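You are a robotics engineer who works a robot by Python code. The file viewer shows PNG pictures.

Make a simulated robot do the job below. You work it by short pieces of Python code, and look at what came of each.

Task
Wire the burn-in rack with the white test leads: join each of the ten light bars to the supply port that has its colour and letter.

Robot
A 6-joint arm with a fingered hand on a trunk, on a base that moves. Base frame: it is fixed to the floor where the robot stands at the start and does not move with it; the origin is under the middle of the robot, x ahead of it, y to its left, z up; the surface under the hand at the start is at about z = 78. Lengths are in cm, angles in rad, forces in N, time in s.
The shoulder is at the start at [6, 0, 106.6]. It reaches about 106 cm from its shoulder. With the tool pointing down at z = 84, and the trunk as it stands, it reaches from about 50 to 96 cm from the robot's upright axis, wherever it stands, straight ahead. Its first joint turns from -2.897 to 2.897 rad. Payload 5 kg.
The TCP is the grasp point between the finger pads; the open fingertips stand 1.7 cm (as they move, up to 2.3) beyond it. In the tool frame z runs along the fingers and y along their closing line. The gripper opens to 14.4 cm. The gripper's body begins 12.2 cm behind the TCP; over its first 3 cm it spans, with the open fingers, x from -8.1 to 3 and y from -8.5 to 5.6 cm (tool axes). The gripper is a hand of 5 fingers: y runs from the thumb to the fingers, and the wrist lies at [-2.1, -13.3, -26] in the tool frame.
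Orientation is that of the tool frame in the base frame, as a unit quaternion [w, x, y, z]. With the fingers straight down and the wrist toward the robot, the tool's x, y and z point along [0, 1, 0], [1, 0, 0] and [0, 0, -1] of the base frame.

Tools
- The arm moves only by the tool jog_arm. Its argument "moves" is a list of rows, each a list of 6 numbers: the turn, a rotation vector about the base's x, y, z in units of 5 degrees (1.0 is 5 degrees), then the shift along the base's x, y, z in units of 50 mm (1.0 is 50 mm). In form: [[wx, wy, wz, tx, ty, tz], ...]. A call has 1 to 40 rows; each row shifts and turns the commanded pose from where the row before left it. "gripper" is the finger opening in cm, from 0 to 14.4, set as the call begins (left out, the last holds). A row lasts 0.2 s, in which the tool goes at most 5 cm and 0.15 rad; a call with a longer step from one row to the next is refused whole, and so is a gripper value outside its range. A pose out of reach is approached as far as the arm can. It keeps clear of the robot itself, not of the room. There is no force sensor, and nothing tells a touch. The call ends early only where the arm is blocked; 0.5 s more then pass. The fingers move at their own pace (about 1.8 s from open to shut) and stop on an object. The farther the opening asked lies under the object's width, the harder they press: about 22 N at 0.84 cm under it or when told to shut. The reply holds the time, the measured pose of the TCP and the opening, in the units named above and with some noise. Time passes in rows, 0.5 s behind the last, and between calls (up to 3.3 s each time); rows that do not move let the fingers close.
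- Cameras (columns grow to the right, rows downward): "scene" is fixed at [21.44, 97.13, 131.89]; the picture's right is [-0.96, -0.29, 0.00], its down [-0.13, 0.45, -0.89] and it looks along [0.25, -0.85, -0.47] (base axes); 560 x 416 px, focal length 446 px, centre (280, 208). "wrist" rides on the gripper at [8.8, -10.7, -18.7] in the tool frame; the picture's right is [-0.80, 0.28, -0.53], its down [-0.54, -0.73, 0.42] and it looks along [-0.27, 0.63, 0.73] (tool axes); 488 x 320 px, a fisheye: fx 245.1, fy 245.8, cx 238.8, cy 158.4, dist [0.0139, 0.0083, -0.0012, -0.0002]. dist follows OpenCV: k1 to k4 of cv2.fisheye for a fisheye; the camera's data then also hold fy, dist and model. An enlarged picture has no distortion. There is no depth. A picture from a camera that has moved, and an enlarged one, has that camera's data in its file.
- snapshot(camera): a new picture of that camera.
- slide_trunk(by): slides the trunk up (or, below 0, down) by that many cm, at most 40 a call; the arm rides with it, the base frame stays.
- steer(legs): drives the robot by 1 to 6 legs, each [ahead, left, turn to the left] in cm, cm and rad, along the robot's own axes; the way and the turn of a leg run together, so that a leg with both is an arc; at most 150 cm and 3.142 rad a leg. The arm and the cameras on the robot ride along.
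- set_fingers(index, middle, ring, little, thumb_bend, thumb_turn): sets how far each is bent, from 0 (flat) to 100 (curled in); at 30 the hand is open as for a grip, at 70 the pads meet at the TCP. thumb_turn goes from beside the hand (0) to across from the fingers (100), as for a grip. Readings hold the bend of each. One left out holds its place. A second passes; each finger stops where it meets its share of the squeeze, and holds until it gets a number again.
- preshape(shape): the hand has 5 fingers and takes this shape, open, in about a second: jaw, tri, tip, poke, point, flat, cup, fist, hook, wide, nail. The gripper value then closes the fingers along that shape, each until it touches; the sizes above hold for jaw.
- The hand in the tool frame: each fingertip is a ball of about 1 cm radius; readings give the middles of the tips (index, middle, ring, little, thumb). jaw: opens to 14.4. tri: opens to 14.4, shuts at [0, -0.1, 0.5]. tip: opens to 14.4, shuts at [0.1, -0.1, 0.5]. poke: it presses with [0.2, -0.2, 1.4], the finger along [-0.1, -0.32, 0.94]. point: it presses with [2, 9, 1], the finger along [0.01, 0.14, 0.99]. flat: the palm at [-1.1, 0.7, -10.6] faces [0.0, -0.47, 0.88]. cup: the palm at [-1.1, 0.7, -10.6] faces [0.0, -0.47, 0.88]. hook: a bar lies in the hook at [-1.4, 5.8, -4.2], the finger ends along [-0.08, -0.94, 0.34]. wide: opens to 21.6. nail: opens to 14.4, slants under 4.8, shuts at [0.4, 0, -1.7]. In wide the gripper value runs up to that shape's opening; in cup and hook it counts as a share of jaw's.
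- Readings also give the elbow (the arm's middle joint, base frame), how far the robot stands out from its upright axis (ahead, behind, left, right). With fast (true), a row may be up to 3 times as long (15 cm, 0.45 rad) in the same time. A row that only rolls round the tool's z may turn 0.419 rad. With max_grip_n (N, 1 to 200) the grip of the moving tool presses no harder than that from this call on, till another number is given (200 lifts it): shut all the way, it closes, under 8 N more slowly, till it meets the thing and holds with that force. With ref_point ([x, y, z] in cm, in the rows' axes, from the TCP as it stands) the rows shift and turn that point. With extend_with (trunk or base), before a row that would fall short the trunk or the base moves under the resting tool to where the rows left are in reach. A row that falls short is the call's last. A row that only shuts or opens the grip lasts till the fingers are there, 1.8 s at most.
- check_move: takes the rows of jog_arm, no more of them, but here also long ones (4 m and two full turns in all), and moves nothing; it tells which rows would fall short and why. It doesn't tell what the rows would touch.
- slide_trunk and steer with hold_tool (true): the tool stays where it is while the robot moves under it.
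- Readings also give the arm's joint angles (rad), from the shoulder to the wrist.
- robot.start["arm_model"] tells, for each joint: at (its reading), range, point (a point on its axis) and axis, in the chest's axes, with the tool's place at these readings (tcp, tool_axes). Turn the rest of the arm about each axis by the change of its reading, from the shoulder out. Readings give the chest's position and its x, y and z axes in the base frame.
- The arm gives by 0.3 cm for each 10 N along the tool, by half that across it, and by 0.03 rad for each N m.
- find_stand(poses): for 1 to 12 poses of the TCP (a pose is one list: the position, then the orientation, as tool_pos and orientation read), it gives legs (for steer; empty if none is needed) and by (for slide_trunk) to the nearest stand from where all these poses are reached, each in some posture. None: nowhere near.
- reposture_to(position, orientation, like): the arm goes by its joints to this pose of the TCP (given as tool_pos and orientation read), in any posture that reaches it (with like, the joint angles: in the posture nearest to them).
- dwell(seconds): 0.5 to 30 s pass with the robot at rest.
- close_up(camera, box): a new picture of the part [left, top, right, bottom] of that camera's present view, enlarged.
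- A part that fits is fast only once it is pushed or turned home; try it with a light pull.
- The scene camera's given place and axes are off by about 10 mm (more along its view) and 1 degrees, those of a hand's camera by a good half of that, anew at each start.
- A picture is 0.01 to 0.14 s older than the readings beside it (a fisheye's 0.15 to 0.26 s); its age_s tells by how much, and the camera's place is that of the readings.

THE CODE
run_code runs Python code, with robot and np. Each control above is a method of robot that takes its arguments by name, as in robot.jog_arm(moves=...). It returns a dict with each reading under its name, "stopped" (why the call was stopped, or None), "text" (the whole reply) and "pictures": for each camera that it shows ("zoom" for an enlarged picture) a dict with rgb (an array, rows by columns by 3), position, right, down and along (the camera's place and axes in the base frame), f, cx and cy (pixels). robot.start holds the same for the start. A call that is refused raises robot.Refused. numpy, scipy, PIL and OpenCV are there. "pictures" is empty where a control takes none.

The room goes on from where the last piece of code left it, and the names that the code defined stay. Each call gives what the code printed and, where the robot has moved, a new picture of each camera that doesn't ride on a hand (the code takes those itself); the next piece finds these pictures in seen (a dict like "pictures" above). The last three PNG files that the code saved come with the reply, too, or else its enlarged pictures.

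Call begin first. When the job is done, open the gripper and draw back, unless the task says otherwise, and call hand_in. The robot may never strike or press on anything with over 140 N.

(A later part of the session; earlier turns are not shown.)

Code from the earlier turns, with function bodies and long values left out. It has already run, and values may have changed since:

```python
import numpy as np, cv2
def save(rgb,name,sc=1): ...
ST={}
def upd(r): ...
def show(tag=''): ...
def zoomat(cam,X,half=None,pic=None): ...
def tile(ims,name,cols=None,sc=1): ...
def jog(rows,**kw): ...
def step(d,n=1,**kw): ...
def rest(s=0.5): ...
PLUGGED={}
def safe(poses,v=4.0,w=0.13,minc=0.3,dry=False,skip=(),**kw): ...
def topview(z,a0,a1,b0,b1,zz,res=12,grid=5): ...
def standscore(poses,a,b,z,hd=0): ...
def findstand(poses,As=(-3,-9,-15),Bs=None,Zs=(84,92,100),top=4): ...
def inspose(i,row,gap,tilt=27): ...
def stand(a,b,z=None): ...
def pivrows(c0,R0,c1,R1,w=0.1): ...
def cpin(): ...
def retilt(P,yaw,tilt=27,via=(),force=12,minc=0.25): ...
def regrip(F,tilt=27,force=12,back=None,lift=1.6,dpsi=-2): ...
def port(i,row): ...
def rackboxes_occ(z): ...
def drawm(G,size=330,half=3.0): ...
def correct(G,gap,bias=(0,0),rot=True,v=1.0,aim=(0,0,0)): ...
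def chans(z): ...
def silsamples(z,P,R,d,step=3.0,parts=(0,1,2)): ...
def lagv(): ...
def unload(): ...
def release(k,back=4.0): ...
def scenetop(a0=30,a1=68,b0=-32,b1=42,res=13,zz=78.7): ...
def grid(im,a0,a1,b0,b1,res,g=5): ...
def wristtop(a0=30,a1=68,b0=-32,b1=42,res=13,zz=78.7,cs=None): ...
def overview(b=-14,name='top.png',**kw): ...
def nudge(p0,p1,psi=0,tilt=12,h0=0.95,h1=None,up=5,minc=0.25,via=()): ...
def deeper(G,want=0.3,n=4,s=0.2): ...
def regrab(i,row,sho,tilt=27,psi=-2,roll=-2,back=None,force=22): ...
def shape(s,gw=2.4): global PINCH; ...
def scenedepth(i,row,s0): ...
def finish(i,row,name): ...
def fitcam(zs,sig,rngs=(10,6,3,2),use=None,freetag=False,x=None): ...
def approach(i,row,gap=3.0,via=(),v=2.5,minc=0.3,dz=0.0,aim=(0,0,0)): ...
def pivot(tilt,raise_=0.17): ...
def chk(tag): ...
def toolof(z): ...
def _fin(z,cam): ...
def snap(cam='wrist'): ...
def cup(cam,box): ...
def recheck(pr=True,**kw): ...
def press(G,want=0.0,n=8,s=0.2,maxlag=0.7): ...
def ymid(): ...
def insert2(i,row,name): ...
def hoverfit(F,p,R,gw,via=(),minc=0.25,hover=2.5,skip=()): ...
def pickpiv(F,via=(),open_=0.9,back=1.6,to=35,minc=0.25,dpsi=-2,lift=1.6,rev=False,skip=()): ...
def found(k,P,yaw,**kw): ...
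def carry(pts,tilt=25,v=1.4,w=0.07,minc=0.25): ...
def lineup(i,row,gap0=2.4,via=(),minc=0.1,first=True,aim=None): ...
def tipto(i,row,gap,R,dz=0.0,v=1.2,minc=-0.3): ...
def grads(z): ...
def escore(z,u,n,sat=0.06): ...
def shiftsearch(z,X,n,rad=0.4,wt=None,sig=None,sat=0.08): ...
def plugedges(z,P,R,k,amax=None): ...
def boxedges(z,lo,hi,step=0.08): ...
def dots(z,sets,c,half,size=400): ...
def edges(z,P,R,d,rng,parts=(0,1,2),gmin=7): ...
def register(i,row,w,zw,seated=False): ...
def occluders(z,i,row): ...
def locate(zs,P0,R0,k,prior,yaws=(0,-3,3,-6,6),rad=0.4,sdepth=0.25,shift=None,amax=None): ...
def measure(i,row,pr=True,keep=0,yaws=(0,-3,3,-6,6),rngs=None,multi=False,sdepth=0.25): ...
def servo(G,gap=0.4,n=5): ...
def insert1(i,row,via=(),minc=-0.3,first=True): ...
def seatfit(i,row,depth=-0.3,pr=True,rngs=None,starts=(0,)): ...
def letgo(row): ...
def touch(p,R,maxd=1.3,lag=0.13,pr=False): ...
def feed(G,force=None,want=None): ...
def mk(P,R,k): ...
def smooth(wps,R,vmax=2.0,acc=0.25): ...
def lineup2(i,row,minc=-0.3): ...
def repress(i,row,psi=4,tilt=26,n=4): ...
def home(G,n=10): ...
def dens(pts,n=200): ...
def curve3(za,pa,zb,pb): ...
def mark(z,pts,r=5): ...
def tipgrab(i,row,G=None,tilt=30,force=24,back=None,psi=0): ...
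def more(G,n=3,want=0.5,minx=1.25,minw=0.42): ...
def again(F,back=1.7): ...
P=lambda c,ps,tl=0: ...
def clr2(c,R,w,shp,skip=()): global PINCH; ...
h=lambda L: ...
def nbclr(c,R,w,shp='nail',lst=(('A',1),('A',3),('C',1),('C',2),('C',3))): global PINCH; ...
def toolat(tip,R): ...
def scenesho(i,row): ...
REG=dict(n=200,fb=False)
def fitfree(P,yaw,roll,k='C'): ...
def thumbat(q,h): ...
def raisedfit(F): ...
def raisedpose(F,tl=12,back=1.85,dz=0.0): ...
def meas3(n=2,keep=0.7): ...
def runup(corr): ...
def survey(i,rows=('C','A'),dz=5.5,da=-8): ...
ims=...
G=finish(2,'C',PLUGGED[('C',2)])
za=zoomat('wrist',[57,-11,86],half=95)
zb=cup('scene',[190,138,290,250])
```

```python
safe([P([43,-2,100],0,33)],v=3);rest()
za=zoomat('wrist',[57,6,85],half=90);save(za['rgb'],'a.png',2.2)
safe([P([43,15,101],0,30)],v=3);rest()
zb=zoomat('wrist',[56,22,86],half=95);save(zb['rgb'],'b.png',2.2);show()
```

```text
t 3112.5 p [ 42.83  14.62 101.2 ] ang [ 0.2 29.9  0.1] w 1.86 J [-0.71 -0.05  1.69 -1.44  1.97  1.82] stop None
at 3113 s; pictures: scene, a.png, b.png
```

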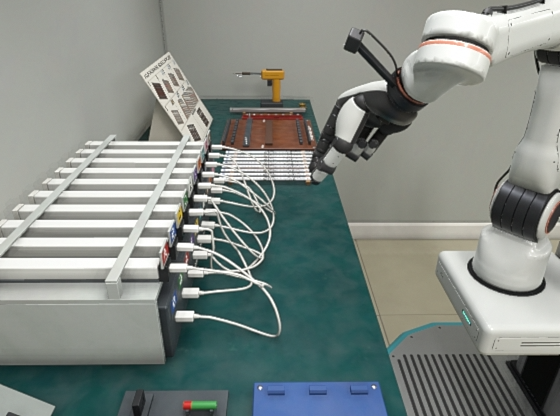

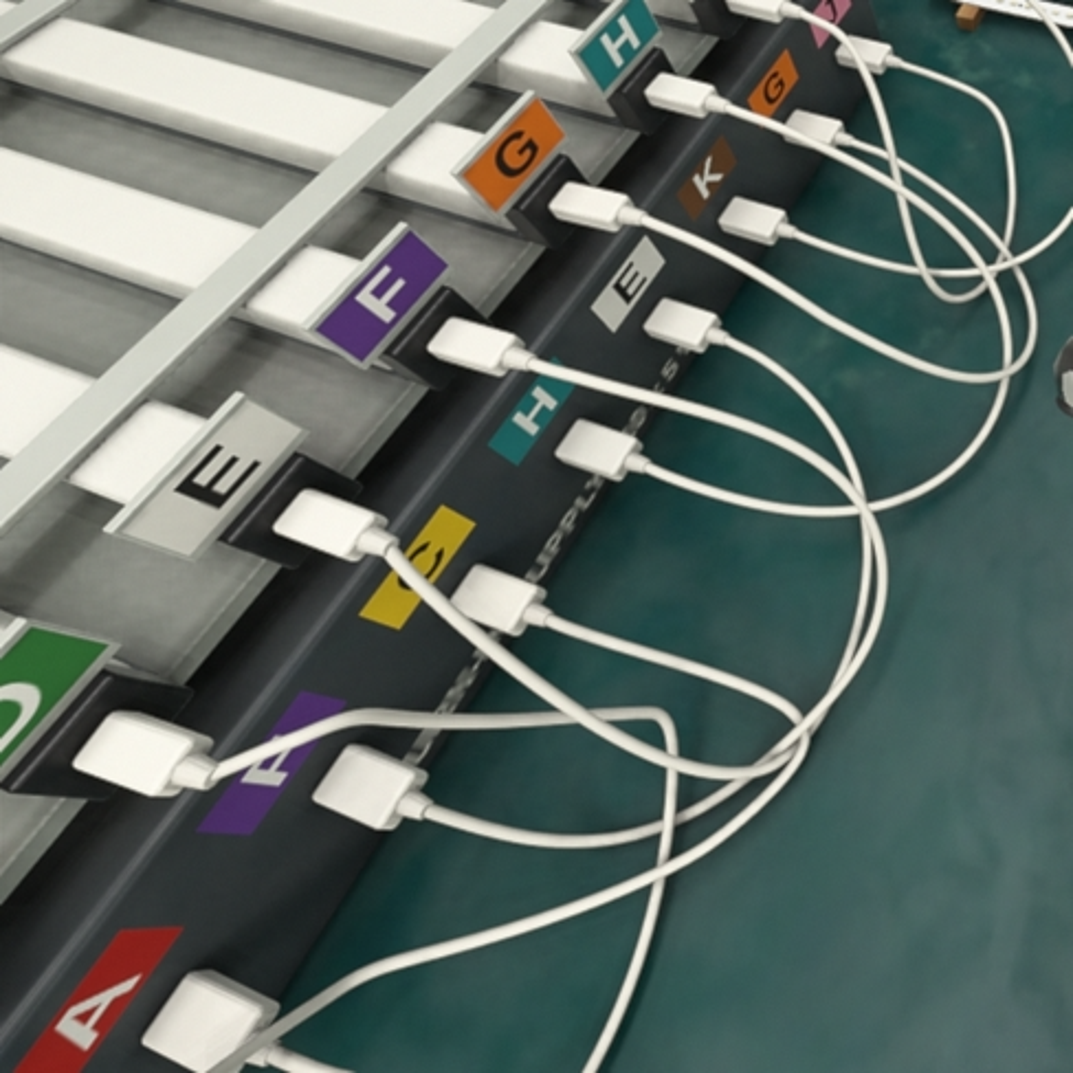

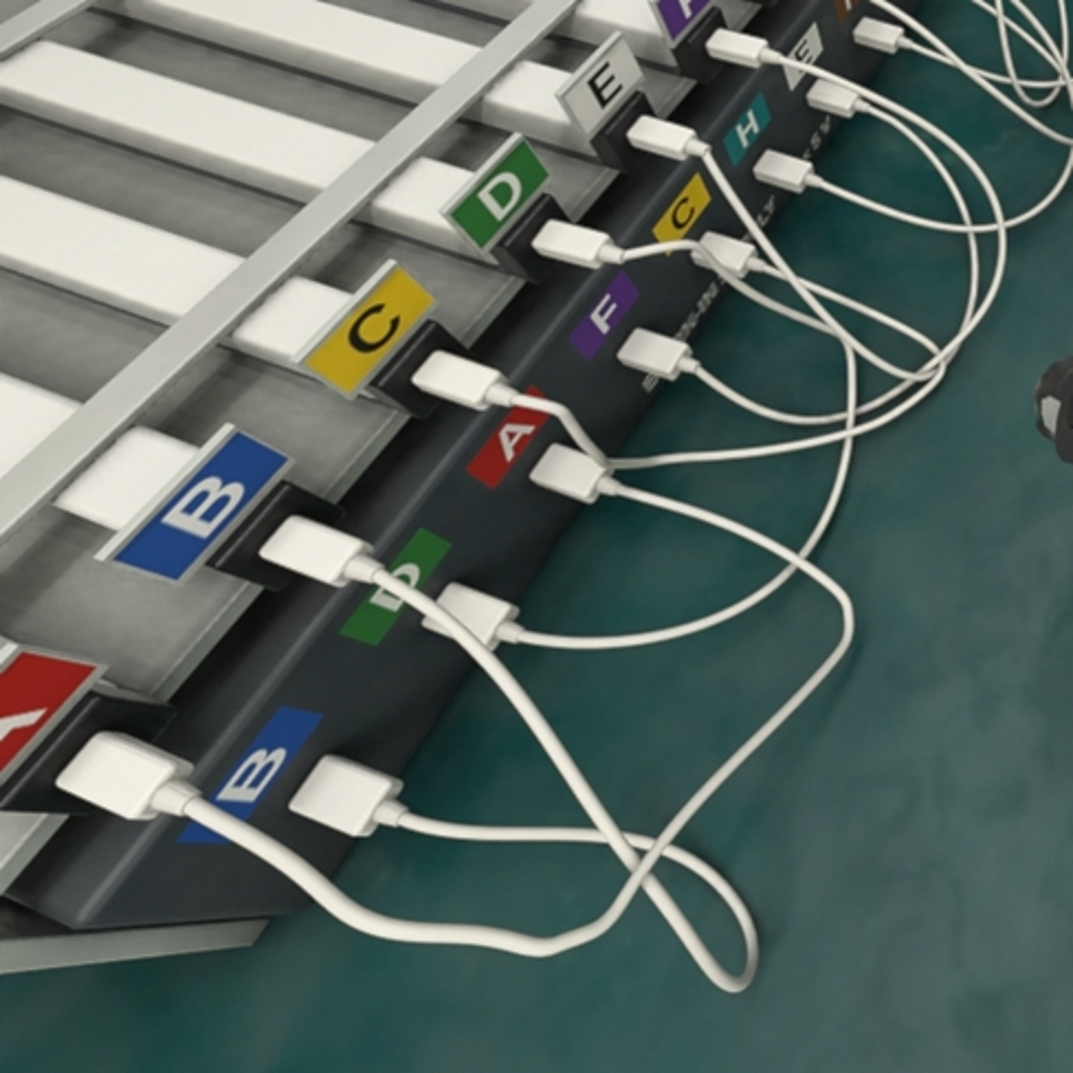

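```python
safe([P([36,5,108],0,25)],v=3);rest()
upd(robot.preshape(shape='jaw'));jog([[0]*6]*3,gripper=10,max_grip_n=200);rest(5)
z=cup('scene',[222,222,282,282]);save(z['rgb'],'a.png',2.2)
z=cup('scene',[150,130,330,350]);save(z['rgb'],'b.png',2.2);show()
```

```text
t 3122.2 p [ 35.74   4.67 108.27] ang [ 0.  25.1 -0.1] w 10.08 J [-0.58 -0.3   1.72 -1.51  2.14  1.44] stop None
at 3122 s; pictures: scene, a.png, b.png
```

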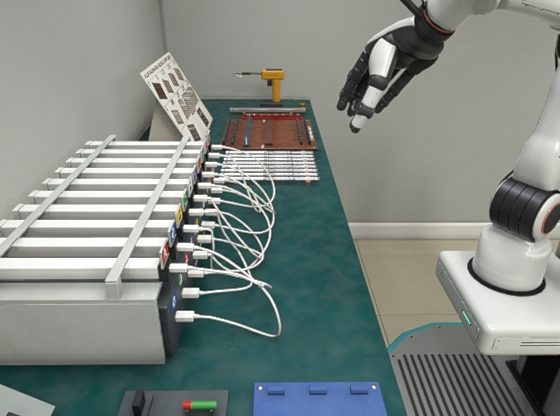

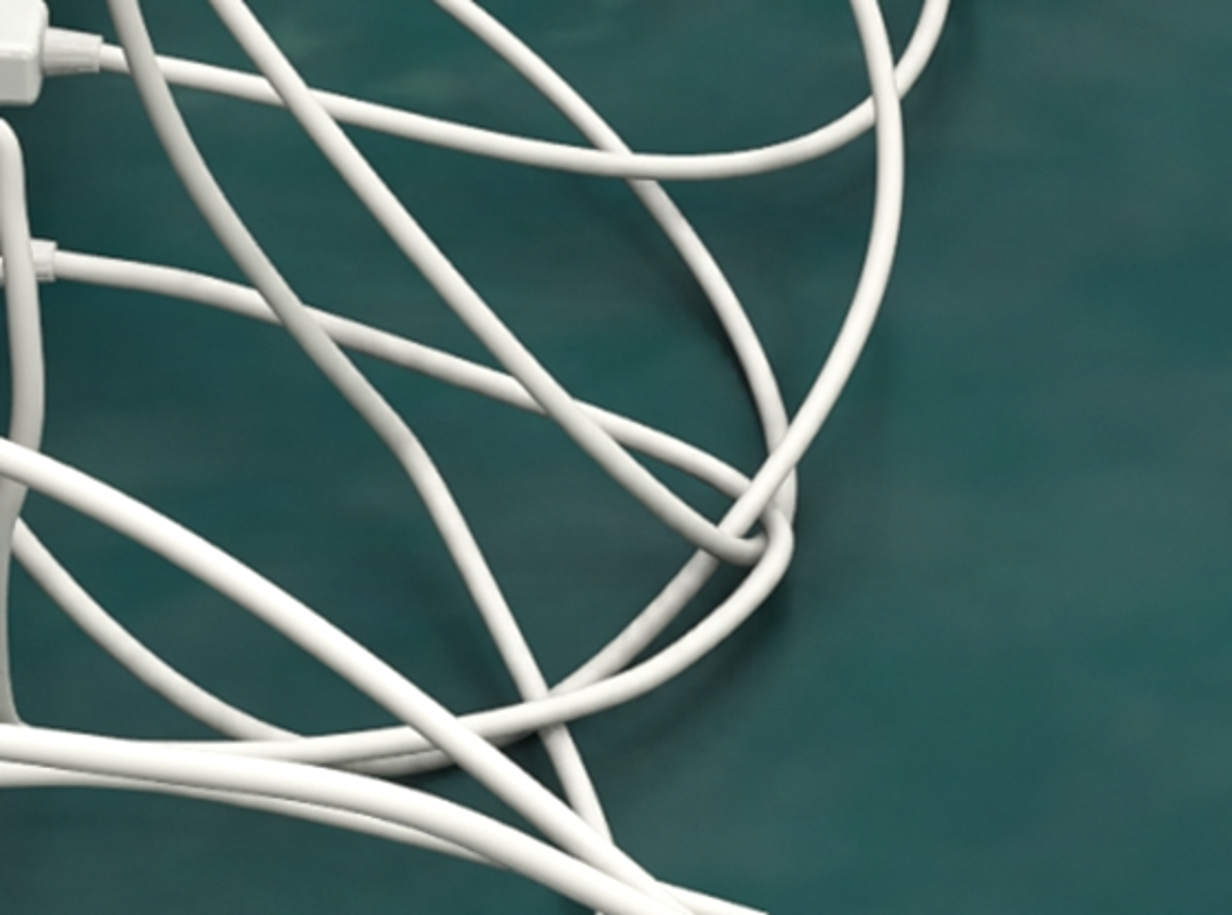

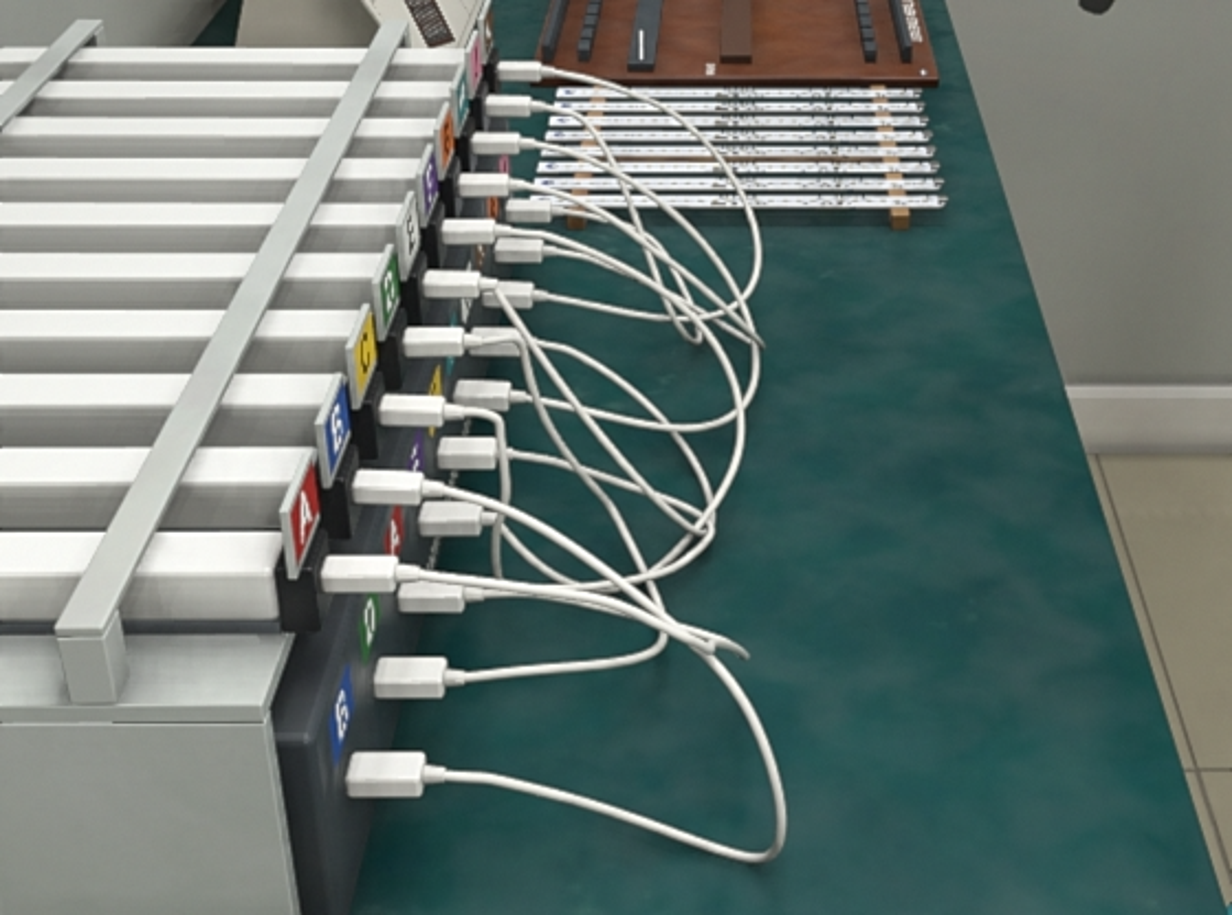

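Request:
hand_in()

```text
Handed in.
```

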